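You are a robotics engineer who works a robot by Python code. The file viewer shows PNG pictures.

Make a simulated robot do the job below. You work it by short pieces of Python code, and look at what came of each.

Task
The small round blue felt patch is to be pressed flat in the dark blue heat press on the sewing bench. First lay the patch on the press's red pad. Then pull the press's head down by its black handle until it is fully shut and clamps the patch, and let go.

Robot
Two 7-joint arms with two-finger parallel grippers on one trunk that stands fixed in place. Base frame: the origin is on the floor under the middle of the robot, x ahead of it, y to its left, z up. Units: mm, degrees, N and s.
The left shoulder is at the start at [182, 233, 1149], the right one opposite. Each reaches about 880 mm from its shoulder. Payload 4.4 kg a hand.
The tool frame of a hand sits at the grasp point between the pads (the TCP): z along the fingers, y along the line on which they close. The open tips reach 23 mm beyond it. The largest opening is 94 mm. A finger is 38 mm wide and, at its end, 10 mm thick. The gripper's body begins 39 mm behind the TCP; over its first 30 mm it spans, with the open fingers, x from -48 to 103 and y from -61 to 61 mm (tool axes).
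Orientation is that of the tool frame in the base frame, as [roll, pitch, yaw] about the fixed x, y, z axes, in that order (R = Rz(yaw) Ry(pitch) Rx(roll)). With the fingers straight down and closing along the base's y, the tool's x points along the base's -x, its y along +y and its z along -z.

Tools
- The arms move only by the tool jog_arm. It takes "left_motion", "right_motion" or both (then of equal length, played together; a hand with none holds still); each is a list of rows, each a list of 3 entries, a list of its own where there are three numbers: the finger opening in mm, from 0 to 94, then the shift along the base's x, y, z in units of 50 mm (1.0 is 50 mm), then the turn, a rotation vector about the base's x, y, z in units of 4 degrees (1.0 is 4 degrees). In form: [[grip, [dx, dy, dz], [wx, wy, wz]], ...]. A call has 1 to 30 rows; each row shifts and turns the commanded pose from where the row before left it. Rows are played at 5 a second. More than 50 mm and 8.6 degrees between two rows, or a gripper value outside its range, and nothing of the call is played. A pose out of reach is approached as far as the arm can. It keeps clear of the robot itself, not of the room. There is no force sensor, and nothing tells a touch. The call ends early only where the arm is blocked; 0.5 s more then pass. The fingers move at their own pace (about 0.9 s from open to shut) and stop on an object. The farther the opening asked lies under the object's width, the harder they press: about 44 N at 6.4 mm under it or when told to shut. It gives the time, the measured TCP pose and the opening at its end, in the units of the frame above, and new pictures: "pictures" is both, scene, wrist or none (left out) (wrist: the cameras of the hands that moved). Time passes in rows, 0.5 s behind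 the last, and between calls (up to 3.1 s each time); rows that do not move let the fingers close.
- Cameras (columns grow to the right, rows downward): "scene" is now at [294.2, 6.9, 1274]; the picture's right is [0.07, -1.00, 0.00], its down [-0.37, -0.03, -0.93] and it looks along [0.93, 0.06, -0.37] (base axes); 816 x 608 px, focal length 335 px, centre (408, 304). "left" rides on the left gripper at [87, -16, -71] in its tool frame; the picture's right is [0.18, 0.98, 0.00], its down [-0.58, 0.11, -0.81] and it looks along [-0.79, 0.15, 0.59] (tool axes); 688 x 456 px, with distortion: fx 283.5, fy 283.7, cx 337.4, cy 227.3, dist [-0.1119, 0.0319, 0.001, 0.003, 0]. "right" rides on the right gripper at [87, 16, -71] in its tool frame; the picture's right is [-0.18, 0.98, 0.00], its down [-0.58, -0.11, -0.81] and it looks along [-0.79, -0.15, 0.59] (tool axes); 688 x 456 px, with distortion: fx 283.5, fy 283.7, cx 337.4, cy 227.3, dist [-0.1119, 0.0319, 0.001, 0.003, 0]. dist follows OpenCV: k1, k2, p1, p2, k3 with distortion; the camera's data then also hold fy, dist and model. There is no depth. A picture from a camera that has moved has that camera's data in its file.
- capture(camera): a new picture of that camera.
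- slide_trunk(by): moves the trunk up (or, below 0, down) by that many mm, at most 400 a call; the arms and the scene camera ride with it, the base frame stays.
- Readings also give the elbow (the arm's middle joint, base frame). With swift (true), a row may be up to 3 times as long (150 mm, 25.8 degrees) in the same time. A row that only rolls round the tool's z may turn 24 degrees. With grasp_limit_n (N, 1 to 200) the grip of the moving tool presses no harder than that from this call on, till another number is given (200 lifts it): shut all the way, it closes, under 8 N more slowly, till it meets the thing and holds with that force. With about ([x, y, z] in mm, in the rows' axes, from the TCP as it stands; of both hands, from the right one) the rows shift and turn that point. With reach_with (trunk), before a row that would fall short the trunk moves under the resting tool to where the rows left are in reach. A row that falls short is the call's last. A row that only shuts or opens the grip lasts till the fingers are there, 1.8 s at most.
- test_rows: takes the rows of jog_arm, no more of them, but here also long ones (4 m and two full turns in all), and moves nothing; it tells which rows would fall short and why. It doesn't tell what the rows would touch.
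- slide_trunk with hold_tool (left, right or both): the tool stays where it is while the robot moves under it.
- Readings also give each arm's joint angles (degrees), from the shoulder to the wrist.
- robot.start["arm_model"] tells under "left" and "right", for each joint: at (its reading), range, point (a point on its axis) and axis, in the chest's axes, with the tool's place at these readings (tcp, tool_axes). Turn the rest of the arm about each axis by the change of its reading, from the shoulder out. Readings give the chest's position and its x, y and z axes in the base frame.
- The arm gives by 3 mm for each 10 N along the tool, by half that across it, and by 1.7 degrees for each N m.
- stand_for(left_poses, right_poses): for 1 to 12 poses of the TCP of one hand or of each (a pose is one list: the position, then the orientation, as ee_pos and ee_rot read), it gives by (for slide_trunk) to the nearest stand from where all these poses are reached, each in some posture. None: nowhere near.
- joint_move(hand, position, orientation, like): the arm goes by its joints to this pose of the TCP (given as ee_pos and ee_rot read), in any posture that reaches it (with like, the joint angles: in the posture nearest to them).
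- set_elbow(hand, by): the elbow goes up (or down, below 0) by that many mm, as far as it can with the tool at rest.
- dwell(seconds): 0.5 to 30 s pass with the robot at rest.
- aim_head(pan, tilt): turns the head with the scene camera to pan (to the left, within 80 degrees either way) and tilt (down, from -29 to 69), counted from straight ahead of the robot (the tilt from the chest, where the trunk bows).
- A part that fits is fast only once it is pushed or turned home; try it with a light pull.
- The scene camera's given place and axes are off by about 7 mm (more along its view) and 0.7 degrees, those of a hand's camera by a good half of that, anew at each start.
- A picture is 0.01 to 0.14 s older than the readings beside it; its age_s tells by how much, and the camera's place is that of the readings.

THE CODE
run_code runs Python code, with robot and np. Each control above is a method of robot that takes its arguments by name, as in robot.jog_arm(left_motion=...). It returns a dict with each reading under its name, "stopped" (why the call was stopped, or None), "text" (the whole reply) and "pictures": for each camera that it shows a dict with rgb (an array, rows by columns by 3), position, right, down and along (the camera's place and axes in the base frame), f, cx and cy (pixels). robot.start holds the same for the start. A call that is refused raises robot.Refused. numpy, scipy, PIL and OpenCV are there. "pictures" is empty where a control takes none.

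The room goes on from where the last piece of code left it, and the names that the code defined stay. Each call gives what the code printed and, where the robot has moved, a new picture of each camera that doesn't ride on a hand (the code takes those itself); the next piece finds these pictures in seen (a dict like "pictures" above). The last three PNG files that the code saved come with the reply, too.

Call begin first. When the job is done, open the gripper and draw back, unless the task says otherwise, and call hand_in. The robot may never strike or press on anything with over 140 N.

Request:
begin()

```text
The code runs in /workdir/runs/start0.
t: 0.0
left_ee_pos: [426.7, 169.1, 1366.1]
left_ee_rot: [180.0, 0.1, -179.9]
left_grip_width: 94.0
left_joint angles: [148.8, 76.4, -61.5, 112.1, -37.8, 115.2, -94.1]
left_elbow: [384.2, 470.7, 1360.6]
right_ee_pos: [443.5, -117.5, 1423.1]
right_ee_rot: [180.0, 0.0, 180.0]
right_grip_width: 93.8
right_joint angles: [162.1, 67.3, -74.9, 98.2, -36.9, 115.2, -98.9]
right_elbow: [377.9, -414.2, 1414.4]
trunk travel left (down, up): [-135.0, 254.0]
chest position: [137.8, 0.8, 1126.3]
chest axes: [[0.9104, 0.0004, -0.4137], [-0.0004, 1.0, 0.0], [0.4137, 0.0002, 0.9104]]
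head pan, tilt: [3.9, 21.5]
at 0 s; pictures: scene
```

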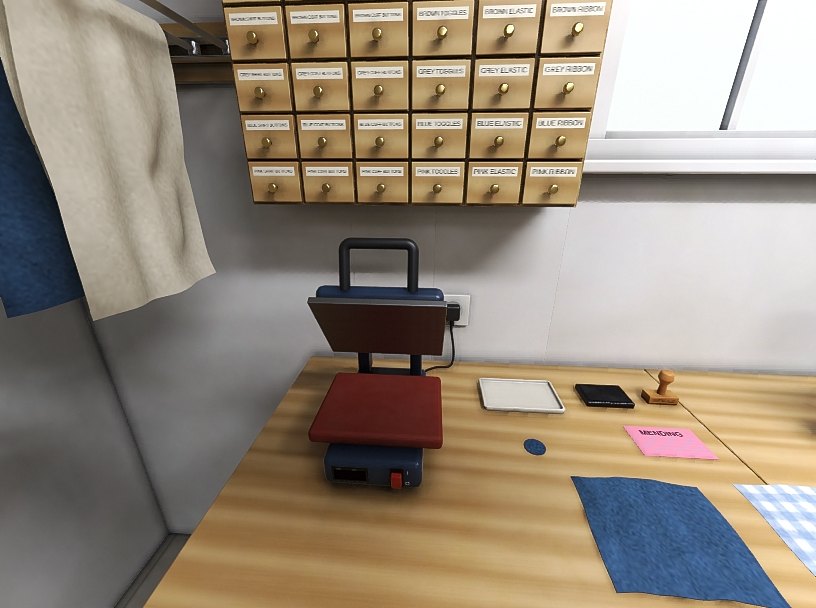

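```python
import pprint
from PIL import Image
s=robot.start
pprint.pprint({k:v for k,v in s.items() if k not in('pictures','text')})
for k,p in s['pictures'].items(): print(k,{a:b for a,b in p.items() if a!='rgb'})
P={}
for c in ['left','right']:
    r=robot.capture(camera=c); p=r['pictures'][c]; P[c]=p
    print({a:b for a,b in p.items() if a!='rgb'})
    Image.fromarray(p['rgb']).save(c+'.png')
im=Image.fromarray(s['pictures']['scene']['rgb']).crop((280,210,600,510)).resize((1280,1200),Image.LANCZOS); im.save('crop.png')
```

```text
{'arm_model': {'left': {'at': [148.84,
                               76.38,
                               -61.48,
                               112.08,
                               -37.82,
                               115.16,
                               -94.1],
                        'axis': [[0.0, -0.9553, -0.2955],
                                 [-0.8558, -0.1529, 0.4943],
                                 [-0.265, -0.6911, -0.6725],
                                 [0.9641, -0.203, -0.1712],
                                 [0.1165, 0.9026, -0.4144],
                                 [0.908, 0.0723, 0.4128],
                                 [-0.4139, 0.0003, 0.9103]],
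                        'point': [[20.0, 170.8, 0.0],
                                  [31.3, 232.8, 38.7],
                                  [61.1, 310.4, 114.3],
                                  [129.9, 469.5, 313.3],
                                  [124.6, 381.8, 387.5],
                                  [97.2, 169.6, 484.9],
                                  [120.0, 169.6, 434.8]],
                        'range': [[-66.0, 170.0],
                                  [-23.0, 147.0],
                                  [-147.0, 147.0],
                                  [2.0, 144.0],
                                  [-164.0, 164.0],
                                  [-115.0, 115.0],
                                  [-172.0, 172.0]],
                        'slides': [False,
                                   False,
                                   False,
                                   False,
                                   False,
                                   False,
                                   False],
                        'tcp': [164.3, 169.6, 337.4],
                        'tool_axes': [[-0.9103, -0.0009, -0.4139],
                                      [-0.0007, 1.0, -0.0006],
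                                      [0.4139, -0.0003, -0.9103]]},
               'right': {'at': [162.1,
                                67.3,
                                -74.91,
                                98.23,
                                -36.88,
                                115.16,
                                -98.95],
                         'axis': [[0.0, -0.9553, 0.2955],
                                  [0.9516, -0.0908, -0.2936],
                                  [0.1971, -0.5527, 0.8097],
                                  [-0.9802, -0.1279, 0.1513],
                                  [-0.048, 0.8941, 0.4452],
                                  [-0.8994, 0.1552, -0.4087],
                                  [0.4137, 0.0, -0.9104]],
                         'point': [[20.0, -170.8, 0.0],
                                   [26.7, -232.2, 40.7],
                                   [48.9, -294.3, 131.7],
                                   [99.9, -413.0, 361.9],
                                   [100.7, -327.7, 439.1],
                                   [89.4, -117.6, 543.7],
                                   [112.1, -117.6, 493.6]],
                         'range': [[-66.0, 170.0],
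                                   [-23.0, 147.0],
                                   [-147.0, 147.0],
                                   [2.0, 144.0],
                                   [-164.0, 164.0],
                                   [-115.0, 115.0],
                                   [-172.0, 172.0]],
                         'slides': [False,
                                    False,
                                    False,
                                    False,
                                    False,
                                    False,
                                    False],
                         'tcp': [156.4, -117.6, 396.2],
                         'tool_axes': [[-0.9104, -0.0004, -0.4137],
                                       [-0.0003, 1.0, -0.0002],
                                       [0.4137, 0.0, -0.9104]]}},
 'chest axes': [[0.9104, 0.0004, -0.4137],
                [-0.0004, 1.0, 0.0],
                [0.4137, 0.0002, 0.9104]],
 'chest position': [137.8, 0.8, 1126.3],
 'head pan, tilt': [3.9, 21.5],
 'left_ee_pos': [426.7, 169.1, 1366.1],
 'left_ee_rot': [180.0, 0.1, -179.9],
 'left_elbow': [384.2, 470.7, 1360.6],
 'left_grip_width': 94.0,
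 'left_joint angles': [148.8, 76.4, -61.5, 112.1, -37.8, 115.2, -94.1],
 'right_ee_pos': [443.5, -117.5, 1423.1],
 'right_ee_rot': [180.0, 0.0, 180.0],
 'right_elbow': [377.9, -414.2, 1414.4],
 'right_grip_width': 93.8,
 'right_joint angles': [162.1, 67.3, -74.9, 98.2, -36.9, 115.2, -98.9],
 'stopped': None,
 't': 0.0,
 'trunk travel left (down, up)': [-135.0, 254.0]}
scene {'position': array([ 294.2,    6.9, 1274. ]), 'right': array([ 0.0684, -0.9977,  0.    ]), 'down': array([-0.3656, -0.0251, -0.9304]), 'along': array([ 0.9283,  0.0636, -0.3664]), 'f': 334.7, 'cx': 408.0, 'cy': 304.0, 'age_s': 0.072}
right {'position': array([ 357.5, -101.4, 1494.8]), 'right': array([1.823e-01, 9.832e-01, 8.000e-04]), 'down': array([ 0.5813, -0.1085,  0.8065]), 'along': array([ 0.793 , -0.1466, -0.5913]), 'f': 283.5, 'cx': 337.4, 'cy': 227.3, 'fy': 283.7, 'dist': array([-0.1119,  0.0319,  0.001 ,  0.003 ,  0.    ]), 'model': 'radial', 'age_s': 0.074}
left {'position': array([ 340.7,  153.6, 1437.7]), 'right': array([-1.853e-01,  9.827e-01, -1.000e-04]), 'down': array([0.5808, 0.1096, 0.8066]), 'along': array([ 0.7927,  0.1495, -0.591 ]), 'f': 283.5, 'cx': 337.4, 'cy': 227.3, 'fy': 283.7, 'dist': array([-0.1119,  0.0319,  0.001 ,  0.003 ,  0.    ]), 'model': 'radial', 'age_s': 0.094}
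{'position': array([ 340.7,  153.6, 1437.7]), 'right': array([-1.853e-01,  9.827e-01, -1.000e-04]), 'down': array([0.5808, 0.1096, 0.8066]), 'along': array([ 0.7927,  0.1495, -0.591 ]), 'f': 283.5, 'cx': 337.4, 'cy': 227.3, 'fy': 283.7, 'dist': array([-0.1119,  0.0319,  0.001 ,  0.003 ,  0.    ]), 'model': 'radial', 'age_s': 0.094}
{'position': array([ 357.5, -101.4, 1494.8]), 'right': array([1.823e-01, 9.832e-01, 8.000e-04]), 'down': array([ 0.5813, -0.1085,  0.8065]), 'along': array([ 0.793 , -0.1466, -0.5913]), 'f': 283.5, 'cx': 337.4, 'cy': 227.3, 'fy': 283.7, 'dist': array([-0.1119,  0.0319,  0.001 ,  0.003 ,  0.    ]), 'model': 'radial', 'age_s': 0.074}
at 0 s; pictures: left.png, right.png, crop.png
```

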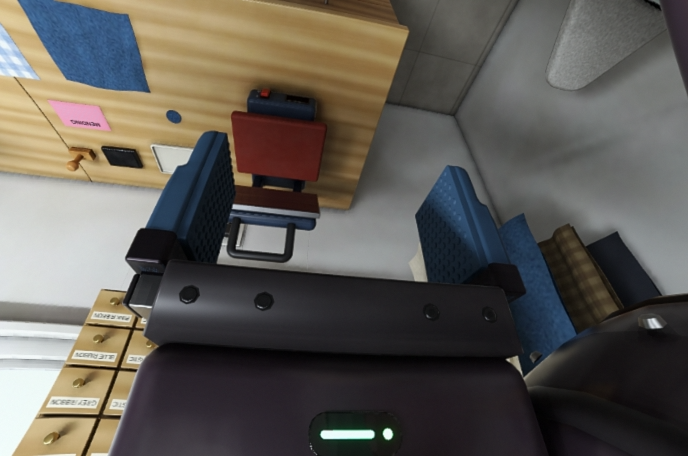

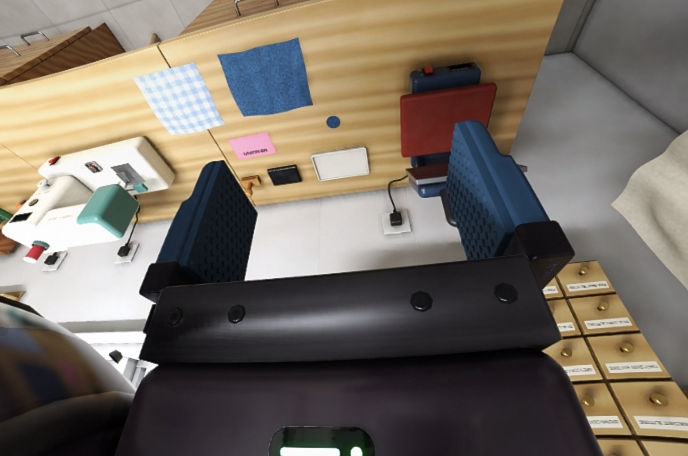

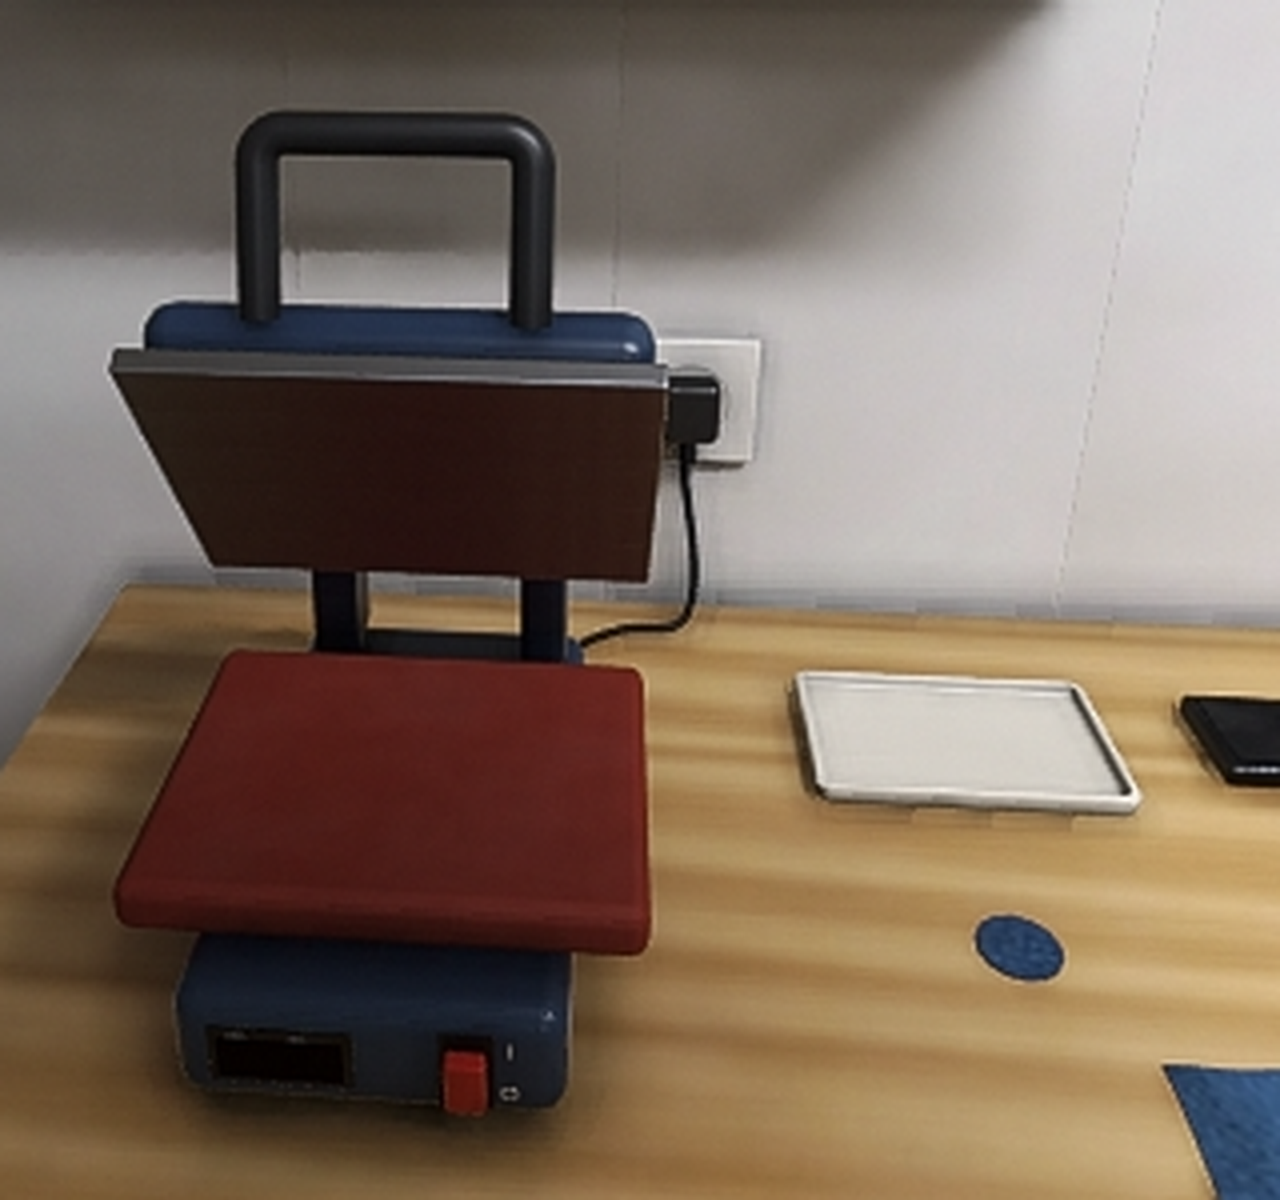

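```python
import cv2
from scipy.spatial.transform import Rotation as Rot
np.set_printoptions(precision=1,suppress=True,linewidth=150)
def ray(p,uv):
    if 'dist' in p:
        K=np.array([[p['f'],0,p['cx']],[0,p['fy'],p['cy']],[0,0,1.]])
        x,y=cv2.undistortPointsIter(np.array([[uv]],float),K,np.array(p['dist'],float),None,None,(3,100,1e-9))[0,0]
    else: x,y=(uv[0]-p['cx'])/p['f'],(uv[1]-p['cy'])/p['f']
    d=x*np.array(p['right'])+y*np.array(p['down'])+np.array(p['along'])
    return np.array(p['position'],float),d/np.linalg.norm(d)
def proj(p,X):
    d=np.array(X,float)-p['position']; c=np.array([d@p['right'],d@p['down'],d@p['along']])
    if 'dist' in p:
        K=np.array([[p['f'],0,p['cx']],[0,p['fy'],p['cy']],[0,0,1.]])
        return cv2.projectPoints(c[None],np.zeros(3),np.zeros(3),K,np.array(p['dist'],float))[0][0,0]
    return np.array([p['cx']+p['f']*c[0]/c[2],p['cy']+p['f']*c[1]/c[2]])
def tri(*obs):
    A=np.zeros((3,3));b=np.zeros(3)
    for p,uv in obs:
        o,d=ray(p,uv);M=np.eye(3)-np.outer(d,d);A+=M;b+=M@o
    X=np.linalg.solve(A,b)
    return X,[np.round(proj(p,X)-uv,1) for p,uv in obs]
def onz(p,uv,z):
    o,d=ray(p,uv);return o+d*(z-o[2])/d[2]
S0=s['pictures']['scene'];L0=P['left'];R0=P['right']
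print('patch',tri((S0,(534.7,447)),(L0,(174,116.5)),(R0,(333.5,122))))
print('cloth',tri((S0,(571,476.5)),(L0,(150,92.5)),(R0,(313,105))))
print('pad FR',tri((S0,(442,439)),(L0,(232,113)),(R0,(401,97))))
print('pad FL',tri((S0,(309,432)),(L0,(326,124)),(R0,(497,85))))
print('pad BR',tri((S0,(440.5,377.5)),(L0,(238,172)),(R0,(402,157))))
print('pad BL',tri((S0,(337,373)),(L0,(318,181))))
print('handle R',tri((S0,(412,243)),(L0,(231,253))))
print('handle L',tri((S0,(345,243)),(L0,(288,259))))
print('plate R',tri((S0,(446.5,304)),(R0,(406,170))))
print('plate L',tri((S0,(308,300)),(L0,(320,214))))
print('table corner',tri((S0,(311,356)),(L0,(350,210))))
def crop(p,box,k,name):
    im=Image.fromarray(p['rgb']).crop(box); im.resize((im.width*k,im.height*k),Image.BICUBIC).save(name)
crop(L0,(140,70,360,280),5,'a.png');crop(R0,(290,50,540,240),5,'b.png')
```

```text
patch (array([ 810.9, -199.4,  782. ]), [array([-1.9, -1.2]), array([-0.2, -0.5]), array([-1. , -0.2])])
cloth (array([ 748.1, -244.2,  781.5]), [array([-2.1, -1.9]), array([-0.1, -0.8]), array([-1.1, -0.2])])
pad FR (array([718.6, -17.1, 872.1]), [array([-1.2,  1. ]), array([-1. , -0.4]), array([0.2, 0.9])])
pad FL (array([711. , 196.4, 881. ]), [array([0. , 0.5]), array([-0.2,  1.5]), array([ 0.1, -1.2])])
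pad BR (array([903.9, -18.1, 866.9]), [array([-1.2, -0.1]), array([-0.4, -0.4]), array([-0.5,  0.3])])
pad BL (array([899.4, 202.9, 870. ]), [array([-0.4,  0.3]), array([-0.3,  0.3])])
handle R (array([ 821.6,   38.4, 1168.3]), [array([-1.1,  0.8]), array([-1. ,  0.6])])
handle L (array([ 825.4,  146.7, 1166.5]), [array([-0.8,  0.6]), array([-0.7,  0.5])])
plate R (array([ 744.7,  -28.7, 1093.4]), [array([7.5, 2.9]), array([6. , 1.3])])
plate L (array([ 777.9,  199.9, 1084.8]), [array([-0.6,  0.4]), array([-0.5,  0.4])])
table corner (array([1108.7,  342.8,  783.4]), [array([-0.7,  0.5]), array([-0.5,  0.4])])
at 0 s; pictures: a.png, b.png
```

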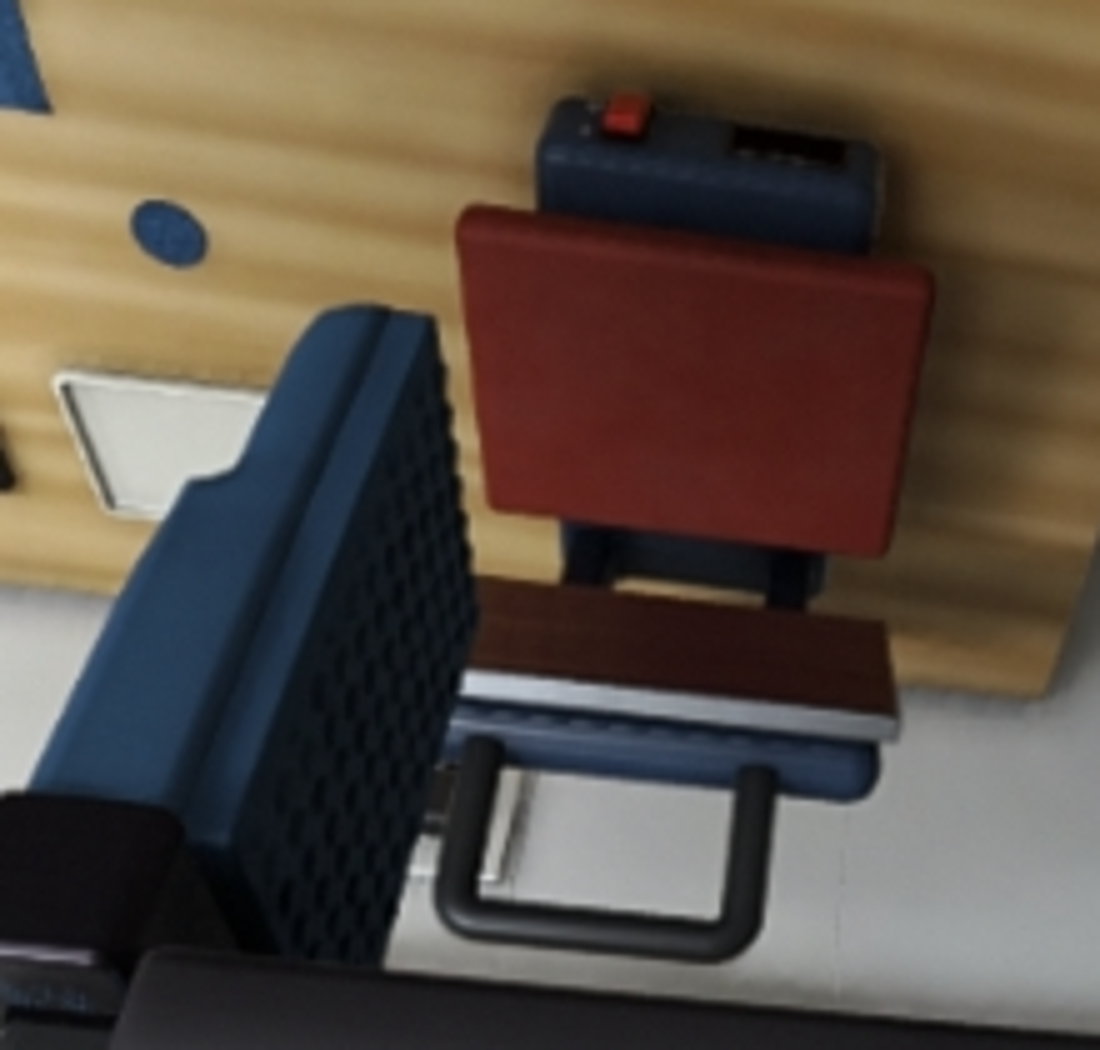

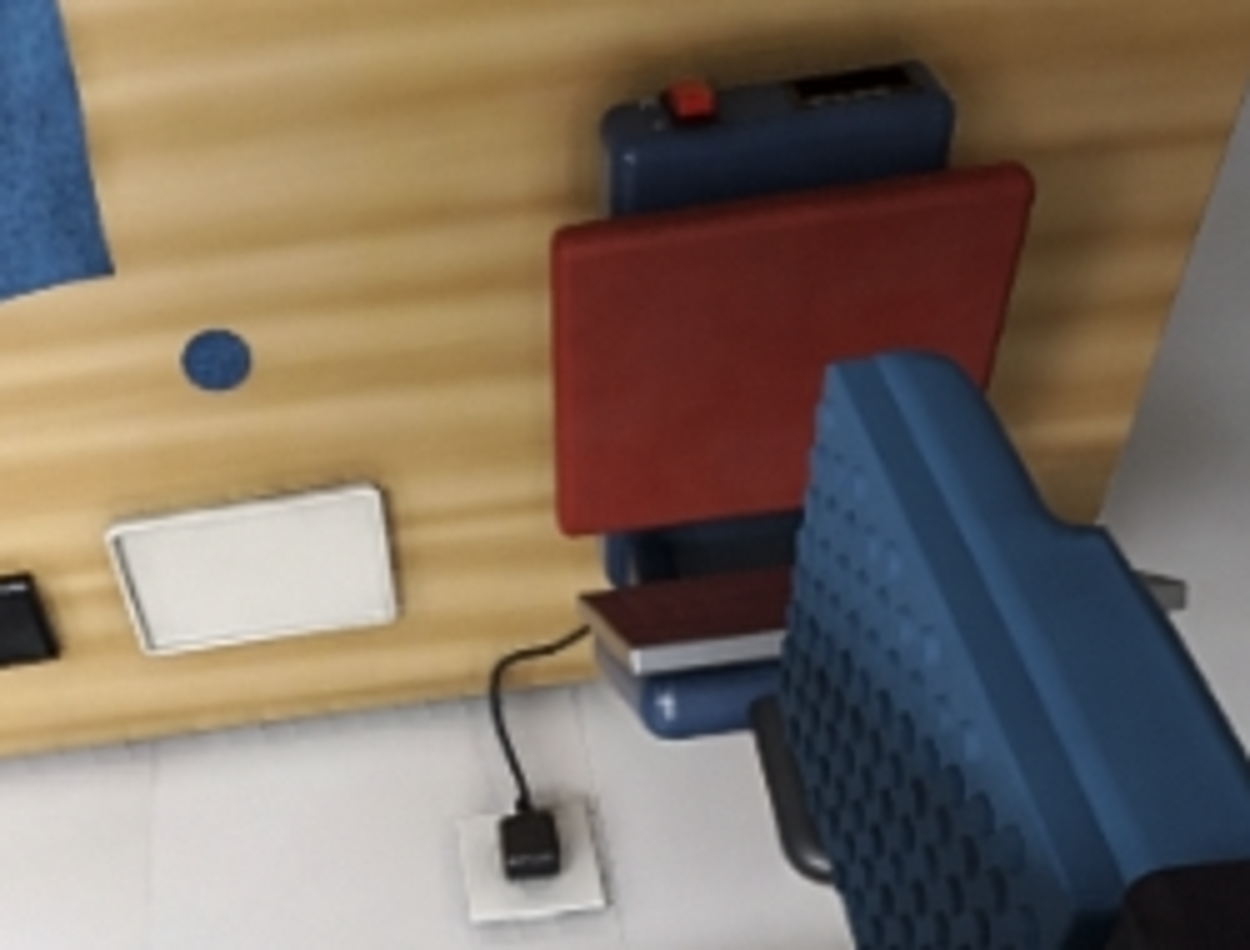

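```python
ST=dict(s)
def upd(r):
    for k,v in r.items():
        if k not in('pictures','text'): ST[k]=v
    return r
def pose(h): return np.array(ST[h+'_ee_pos'],float),Rot.from_euler('xyz',ST[h+'_ee_rot'],degrees=True)
def RR(tilt=0,yaw=0):
    # fingers down, tilted forward (towards +x) by tilt, then yawed about z
    return Rot.from_euler('z',yaw,degrees=True)*Rot.from_euler('y',-tilt,degrees=True)*Rot.from_euler('xyz',[180,0,180],degrees=True)
def rows(p0,r0,p1,r1,g,step=30,ang=6,n=None):
    d=np.array(p1,float)-p0; w=np.degrees((r1*r0.inv()).as_rotvec())
    if n is None: n=int(max(1,np.ceil(np.linalg.norm(d)/step),np.ceil(np.linalg.norm(w)/ang)))
    return [[float(g),(d/n/50).tolist(),(w/n/4).tolist()] for _ in range(n)]
def show(h):
    print(h,'t',ST['t'],ST[h+'_ee_pos'],ST[h+'_ee_rot'],'g',ST[h+'_grip_width'],'j',ST[h+'_joint angles'],'elb',ST[h+'_elbow'],'stopped',ST['stopped'])
def play(h,rs,**kw):
    for i in range(0,len(rs),30):
        r=upd(robot.jog_arm(**{h+'_motion':rs[i:i+30]},**kw))
        if r['stopped']: print(r['text']);break
    show(h);return r
def mv(h,p,R,g,step=30,ang=6,n=None,**kw):
    p0,r0=pose(h); return play(h,rows(p0,r0,p,R if R is not None else r0,g,step,ang,n),**kw)
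def test(h,wps,g=94):
    p0,r0=pose(h);rs=[]
    for p,R in wps:
        rs+=rows(p0,r0,p,R,g,n=1);p0,r0=np.array(p,float),R
    print(robot.test_rows(**{h+'_motion':rs})['text'])
def cap(c,name=None,k=1):
    p=robot.capture(camera=c)['pictures'][c]
    if name:
        im=Image.fromarray(p['rgb']); im.resize((im.width*k,im.height*k),Image.BICUBIC).save(name)
    return p
print(RR(20).as_matrix())
test('right',[((560,-220,1200),RR(0)),((760,-210,960),RR(0)),((811,-199,805),RR(0))])
print('cab',tri((S0,(577,207)),(L0,(101,290))))
```

```text
[[-0.9  0.   0.3]
 [ 0.   1.   0. ]
 [-0.3  0.  -0.9]]
every row is in reach
cab (array([ 979.9, -267. , 1209. ]), [array([-2.3,  1.6]), array([-2.4,  0.9])])
at 0 s; pictures: scene
```

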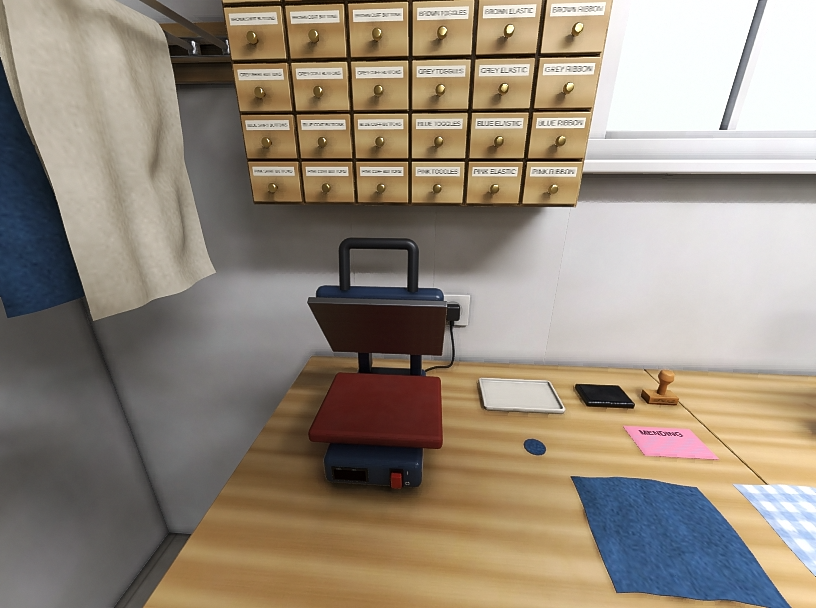

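```python
mv('right',(560,-220,1200),RR(0),94)
mv('right',(740,-220,1000),RR(0),94)
R1=cap('right','a.png',2)
```

```text
right t 2.5 [560.5, -219.5, 1201.2] [180.0, 0.0, -179.9] g 93.8 j [136.3, 83.9, -81.9, 116.3, -60.1, 97.5, -116.6] elb [383.7, -511.1, 1303.3] stopped None
right t 5.0 [737.7, -221.5, 996.3] [180.0, 0.0, 180.0] g 93.8 j [116.5, 66.3, -91.2, 90.2, -77.3, 79.6, -132.8] elb [484.4, -450.6, 1215.7] stopped None
at 5 s; pictures: scene, a.png
```

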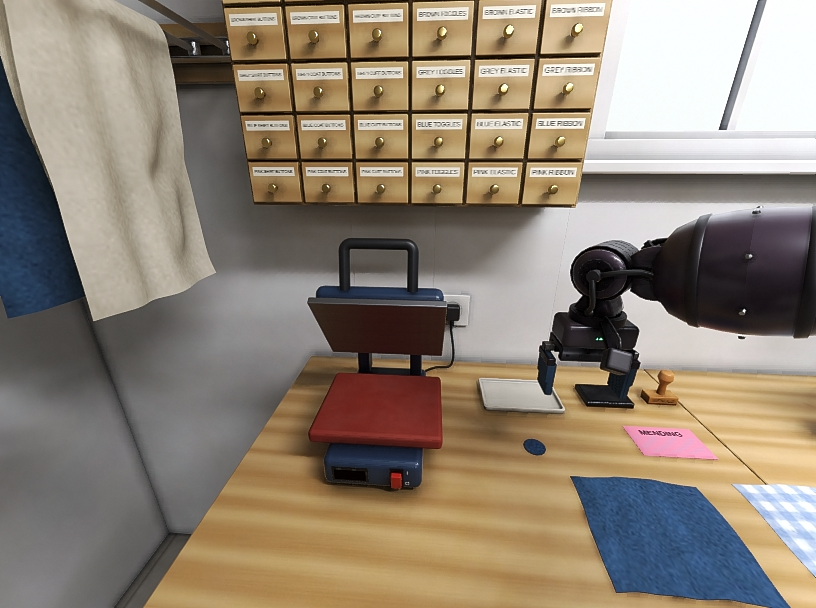

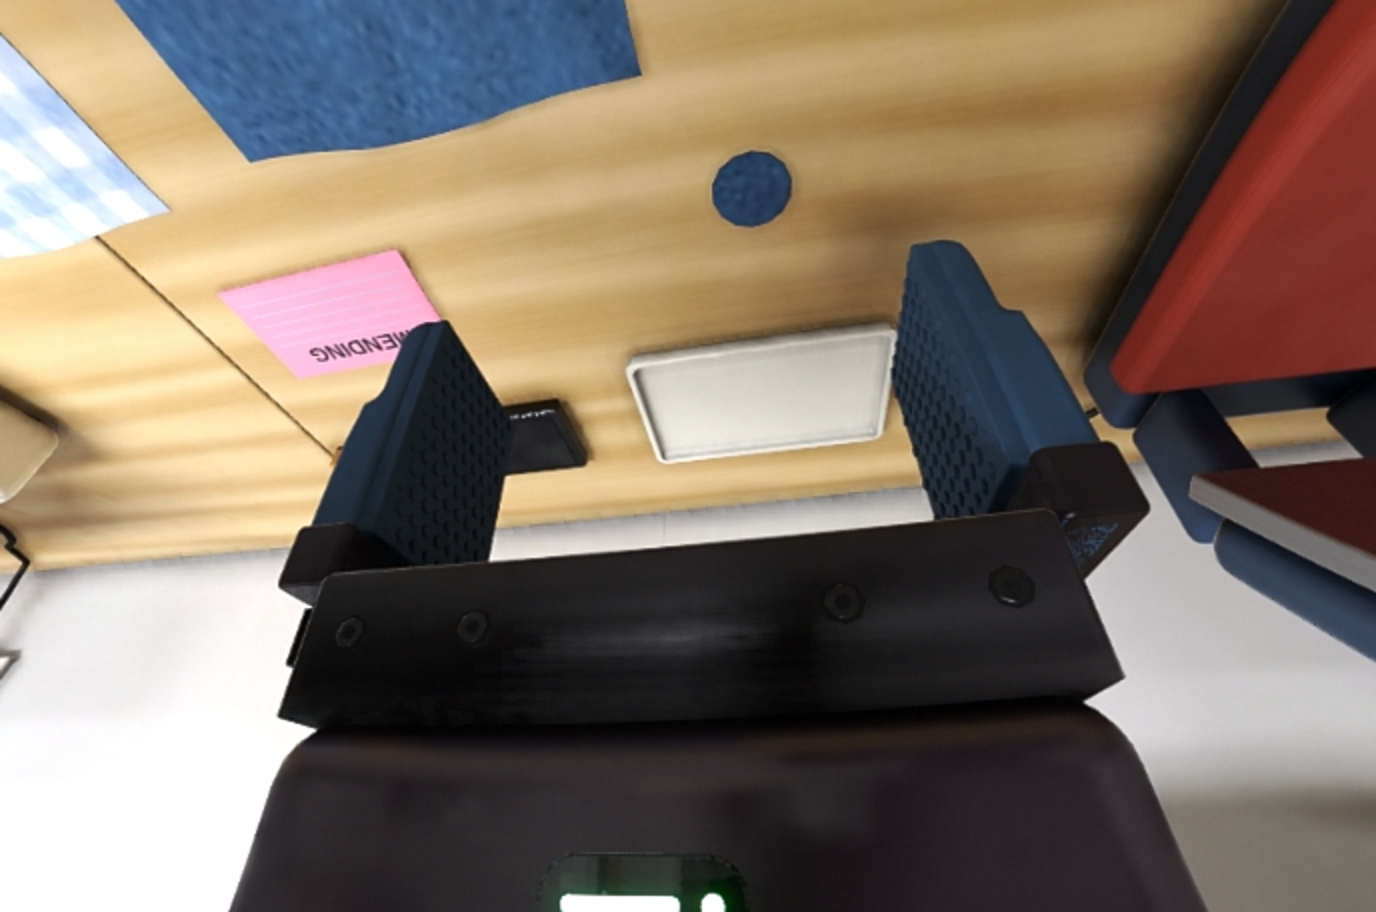

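```python
print(tri((R1,(376,94.5)),(R0,(333.3,122)),(L0,(174,116.6))))
test('right',[((780,-260,1050),RR(10,45)),((800,-260,1050),RR(25,80))])
```

```text
(array([ 803.9, -193.7,  793.7]), [array([-1.1,  0.9]), array([ 0.7, -0.3]), array([-0.3, -0.1])])
right hand would fall short: row 1, 2 (row 1: joint 7 at its end (1 is at the shoulder); short by 19.0 mm and 11.0 degrees; another posture of the arm reaches the last pose; with reach_with the robot looks for a place from which the rows are in reach)
at 5 s; pictures: scene
```

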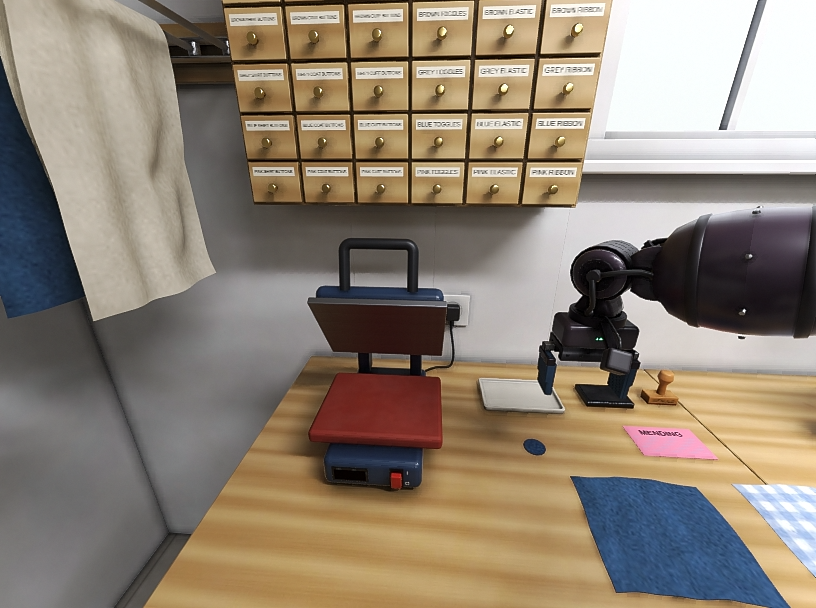

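```python
AM=s['arm_model']
def fk(h,q,full=False):
    m=AM[h];T=np.eye(4);pts=[]
    for i in range(7):
        a=np.array(m['axis'][i]);a=a/np.linalg.norm(a);pt=np.array(m['point'][i])
        pts.append(T[:3,:3]@pt+T[:3,3])
        Ri=Rot.from_rotvec(a*np.radians(q[i]-m['at'][i])).as_matrix();Ti=np.eye(4);Ti[:3,:3]=Ri;Ti[:3,3]=pt-Ri@pt;T=T@Ti
    C=np.array(ST['chest axes']).T;c=np.array(ST['chest position'])
    p=C@(T[:3,:3]@np.array(m['tcp'])+T[:3,3])+c;R=C@T[:3,:3]@np.array(m['tool_axes']).T
    if full: return p,Rot.from_matrix(R),np.array([C@x+c for x in pts])
    return p,Rot.from_matrix(R)
p,R,pts=fk('right',ST['right_joint angles'],True);print(p,R.as_euler('xyz',degrees=True),pts,ST['chest position'])
def RX(a): return Rot.from_euler('x',a,degrees=True)
for nm,R in [('y25',RR(0,25)),('rx30 y25',RX(30)*RR(0,25)),('rx30 y50',RX(30)*RR(0,50)),('rx45 y45',RX(45)*RR(0,45)),('t20 y30',RR(20,30))]:
    print(nm);test('right',[((800,-250,1030),R)])
```

```text
[ 738.4 -222.3  997. ] [-179.9   -0.  -180. ] [[ 155.3 -171.5 1120. ]
 [ 185.5 -236.2 1139.5]
 [ 268.8 -307.6 1163.8]
 [ 484.1 -451.4 1215. ]
 [ 581.6 -391.7 1201.8]
 [ 738.5 -222.1 1159. ]
 [ 738.4 -222.1 1104. ]] [137.1, -0.7, 1128.2]
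y25
every row is in reach
rx30 y25
right hand would fall short: row 1 (row 1: joint 7 at its end (1 is at the shoulder); short by 4.0 mm and 2.0 degrees; another posture of the arm reaches the last pose; with reach_with the robot looks for a place from which the rows are in reach)
rx30 y50
right hand would fall short: row 1 (row 1: joint 7 at its end (1 is at the shoulder); short by 29.0 mm and 22.0 degrees; another posture of the arm reaches the last pose; with reach_with the robot looks for a place from which the rows are in reach)
rx45 y45
right hand would fall short: row 1 (row 1: joint 7 at its end (1 is at the shoulder); short by 28.0 mm and 23.0 degrees; another posture of the arm reaches the last pose; with reach_with the robot looks for a place from which the rows are in reach)
t20 y30
every row is in reach
at 5 s; pictures: scene
```

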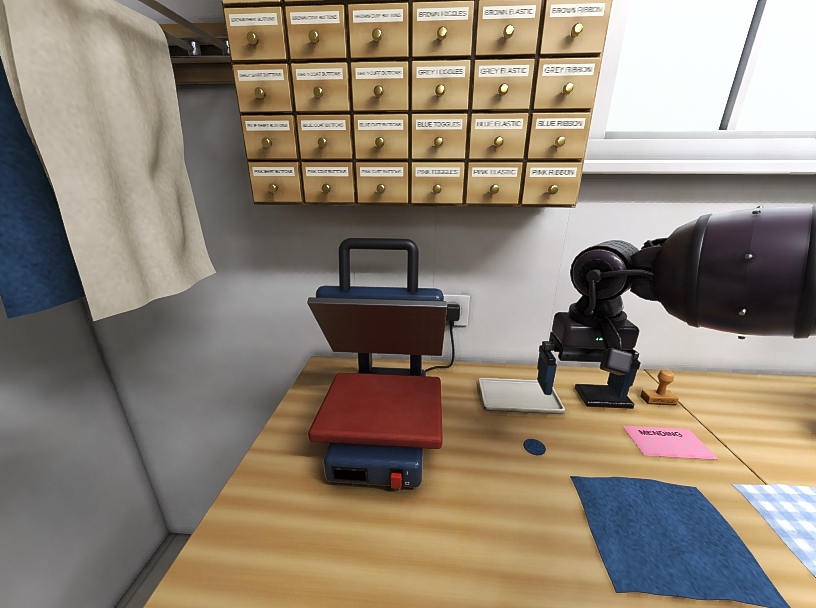

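```python
mv('right',(800,-250,1050),RR(20,30),0)
R2=cap('right','a.png',2)
r=upd(robot.set_elbow(hand='right',by=-150));show('right')
test('right',[((800,-250,1050),RR(20,60))])
```

```text
right t 6.6 [802.6, -248.4, 1053.2] [179.8, 19.9, -149.9] g 0.0 j [115.7, 70.4, -84.8, 84.9, -80.4, 67.3, -170.2] elb [468.2, -471.5, 1217.1] stopped None
right t 8.7 [802.4, -248.0, 1053.6] [179.9, 19.9, -149.9] g 0.0 j [85.9, 56.1, -31.2, 84.1, -108.8, 95.7, -172.2] elb [487.8, -450.4, 1065.6] stopped None
right hand would fall short: row 1 (row 1: joint 7 at its end (1 is at the shoulder); short by 5.0 mm and 27.0 degrees; another posture of the arm reaches the last pose; with reach_with the robot looks for a place from which the rows are in reach)
at 9 s; pictures: scene, a.png
```

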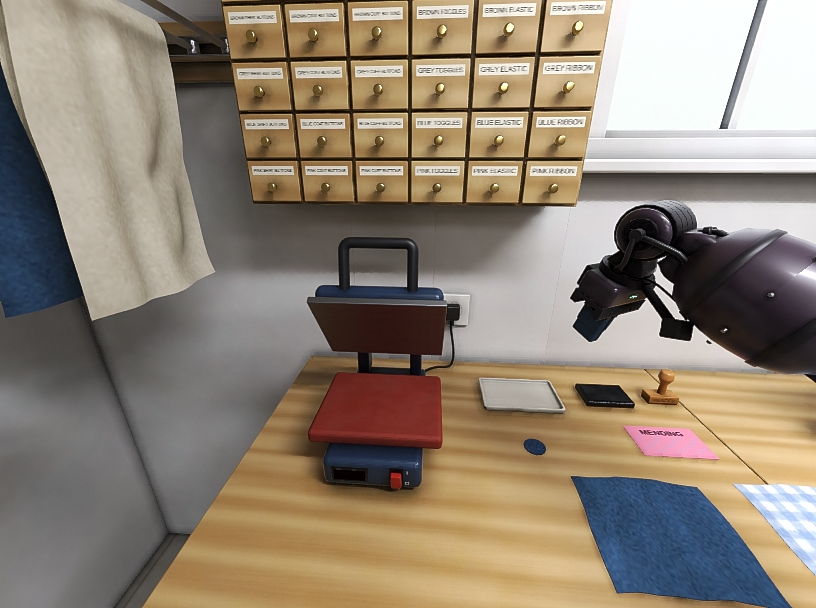

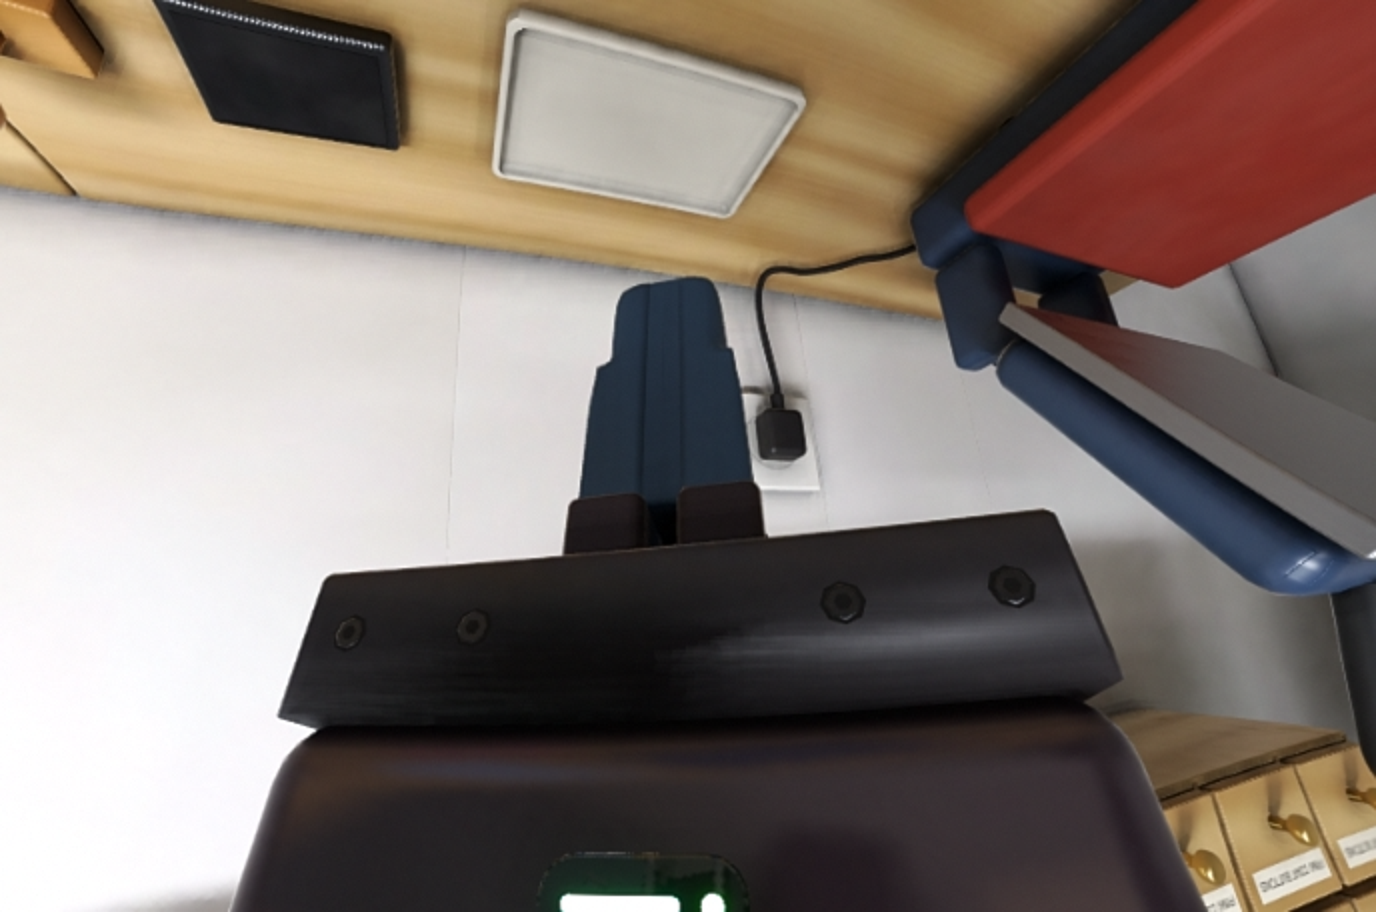

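```python
upd(robot.set_elbow(hand='right',by=100))
mv('right',(820,-270,1070),RR(0,0),0)
rs=[[0,[0,0,0],[0,0,-5]] for _ in range(14)]
print(robot.test_rows(right_motion=rs)['text'])
play('right',rs)
R3=cap('right','a.png',2)
```

```text
right t 12.0 [821.7, -270.3, 1068.0] [-179.9, -0.1, 180.0] g 0.0 j [109.6, 58.7, -67.9, 64.6, -87.4, 98.7, -149.0] elb [513.8, -420.1, 1176.6] stopped None
every row is in reach
right t 15.2 [821.7, -270.2, 1068.3] [-179.8, 0.1, -100.4] g 0.0 j [111.8, 59.5, -72.6, 65.0, -84.4, 96.2, 131.3] elb [509.5, -422.7, 1187.8] stopped None
at 15 s; pictures: scene, a.png
```

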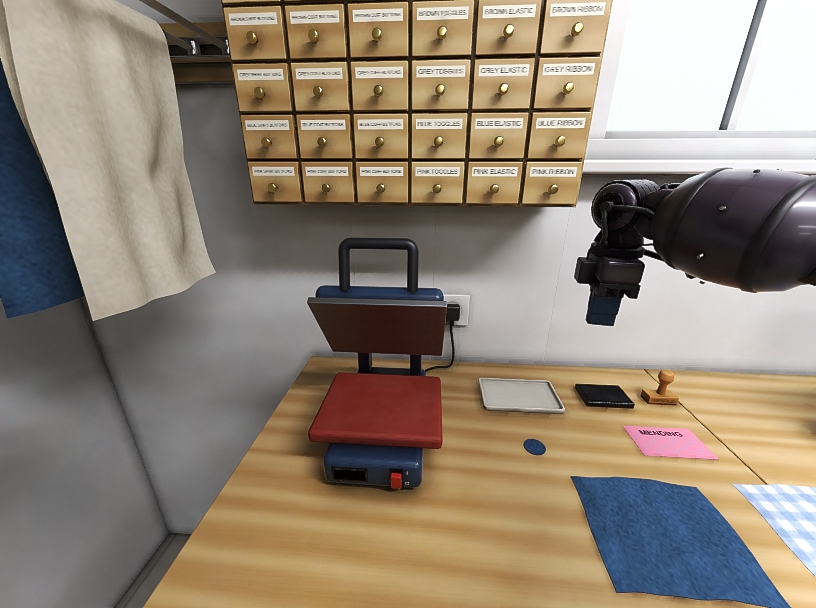

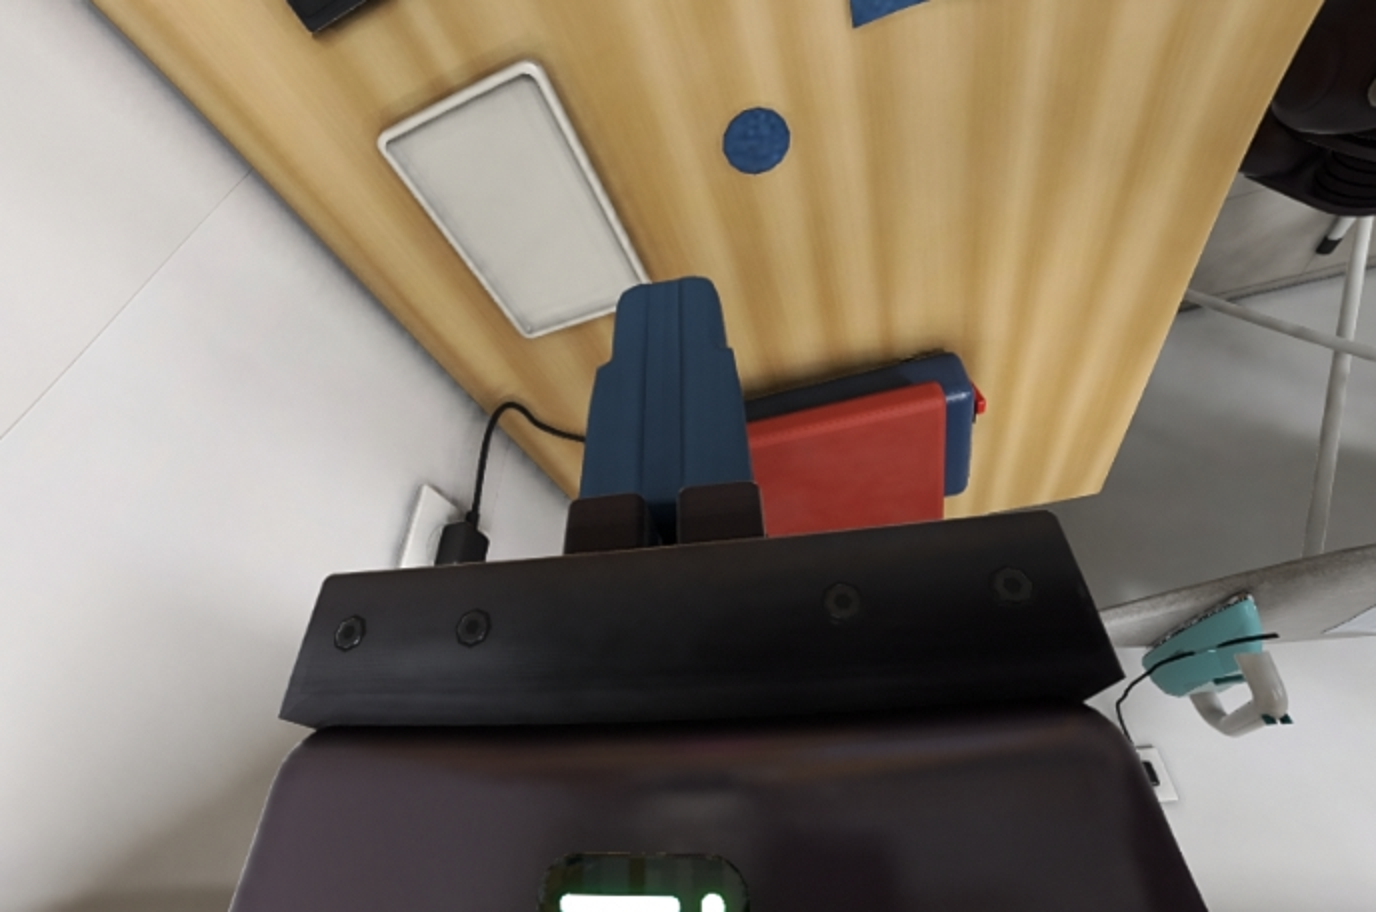

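```python
print(tri((R1,(376,94.5)),(R3,(378.3,70.2))),tri((R1,(376,94.5)),(R3,(378.3,70.2)),(R0,(333.3,122))))
test('right',[((830,-230,1120),RR(42,90))])
mv('right',(830,-230,1120),RR(42,90),94)
R4=cap('right','a.png',2)
```

```text
(array([ 799.2, -193.6,  799.2]), [array([-1. , -0.7]), array([-0.4,  1. ])]) (array([ 799.1, -194.3,  800.9]), [array([-1.5,  0.1]), array([-0.2,  1.1]), array([ 0.1, -0.3])])
every row is in reach
right t 17.2 [829.1, -232.4, 1120.5] [-179.8, 42.2, -89.5] g 93.8 j [103.3, 59.3, -53.7, 58.3, -58.7, 87.6, 115.6] elb [505.8, -429.4, 1153.2] stopped None
at 17 s; pictures: scene, a.png
```

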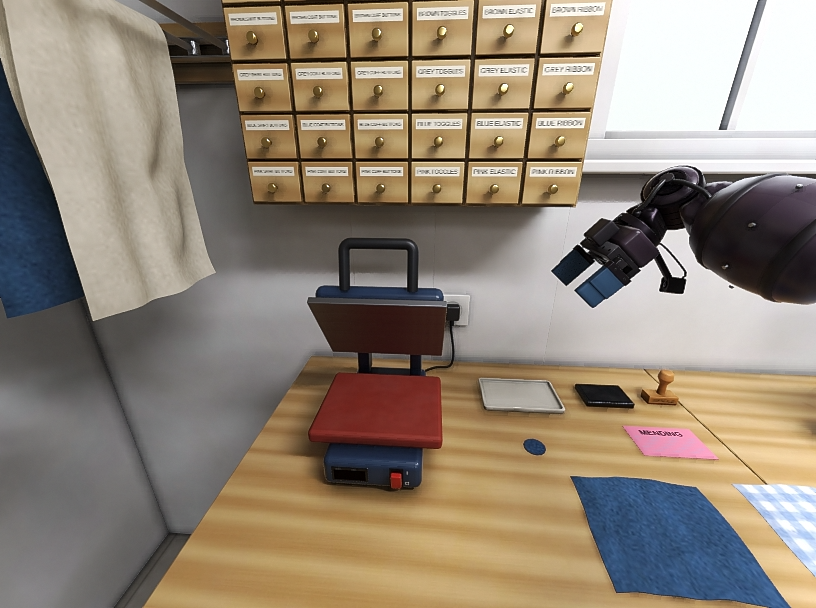

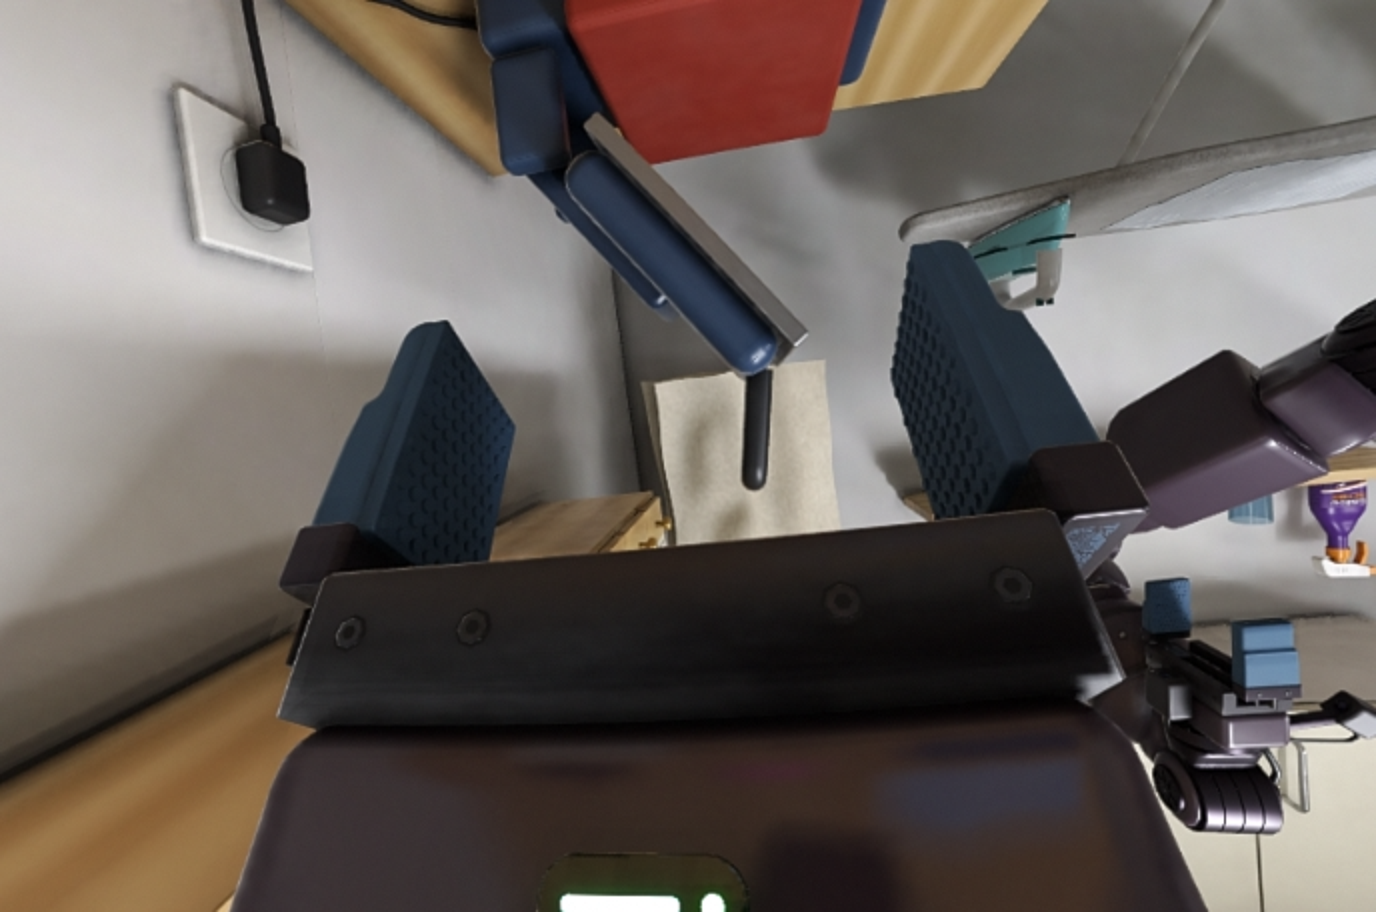

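```python
mv('right',(860,-170,1000),RR(35,90),94)
R5=cap('right','a.png',2)
mv('right',(760,-220,980),RR(30,80),94)
R6=cap('right','b.png',2)
```

```text
right t 18.6 [860.4, -167.1, 1000.2] [180.0, 35.0, -89.9] g 93.8 j [100.6, 48.3, -60.0, 52.0, -66.8, 80.0, 113.0] elb [532.4, -374.7, 1112.2] stopped None
right t 20.3 [762.8, -223.2, 979.3] [-180.0, 30.0, -100.2] g 93.8 j [92.8, 69.1, -62.8, 86.9, -70.3, 67.6, 134.8] elb [458.5, -494.6, 1120.9] stopped None
at 20 s; pictures: scene, a.png, b.png
```

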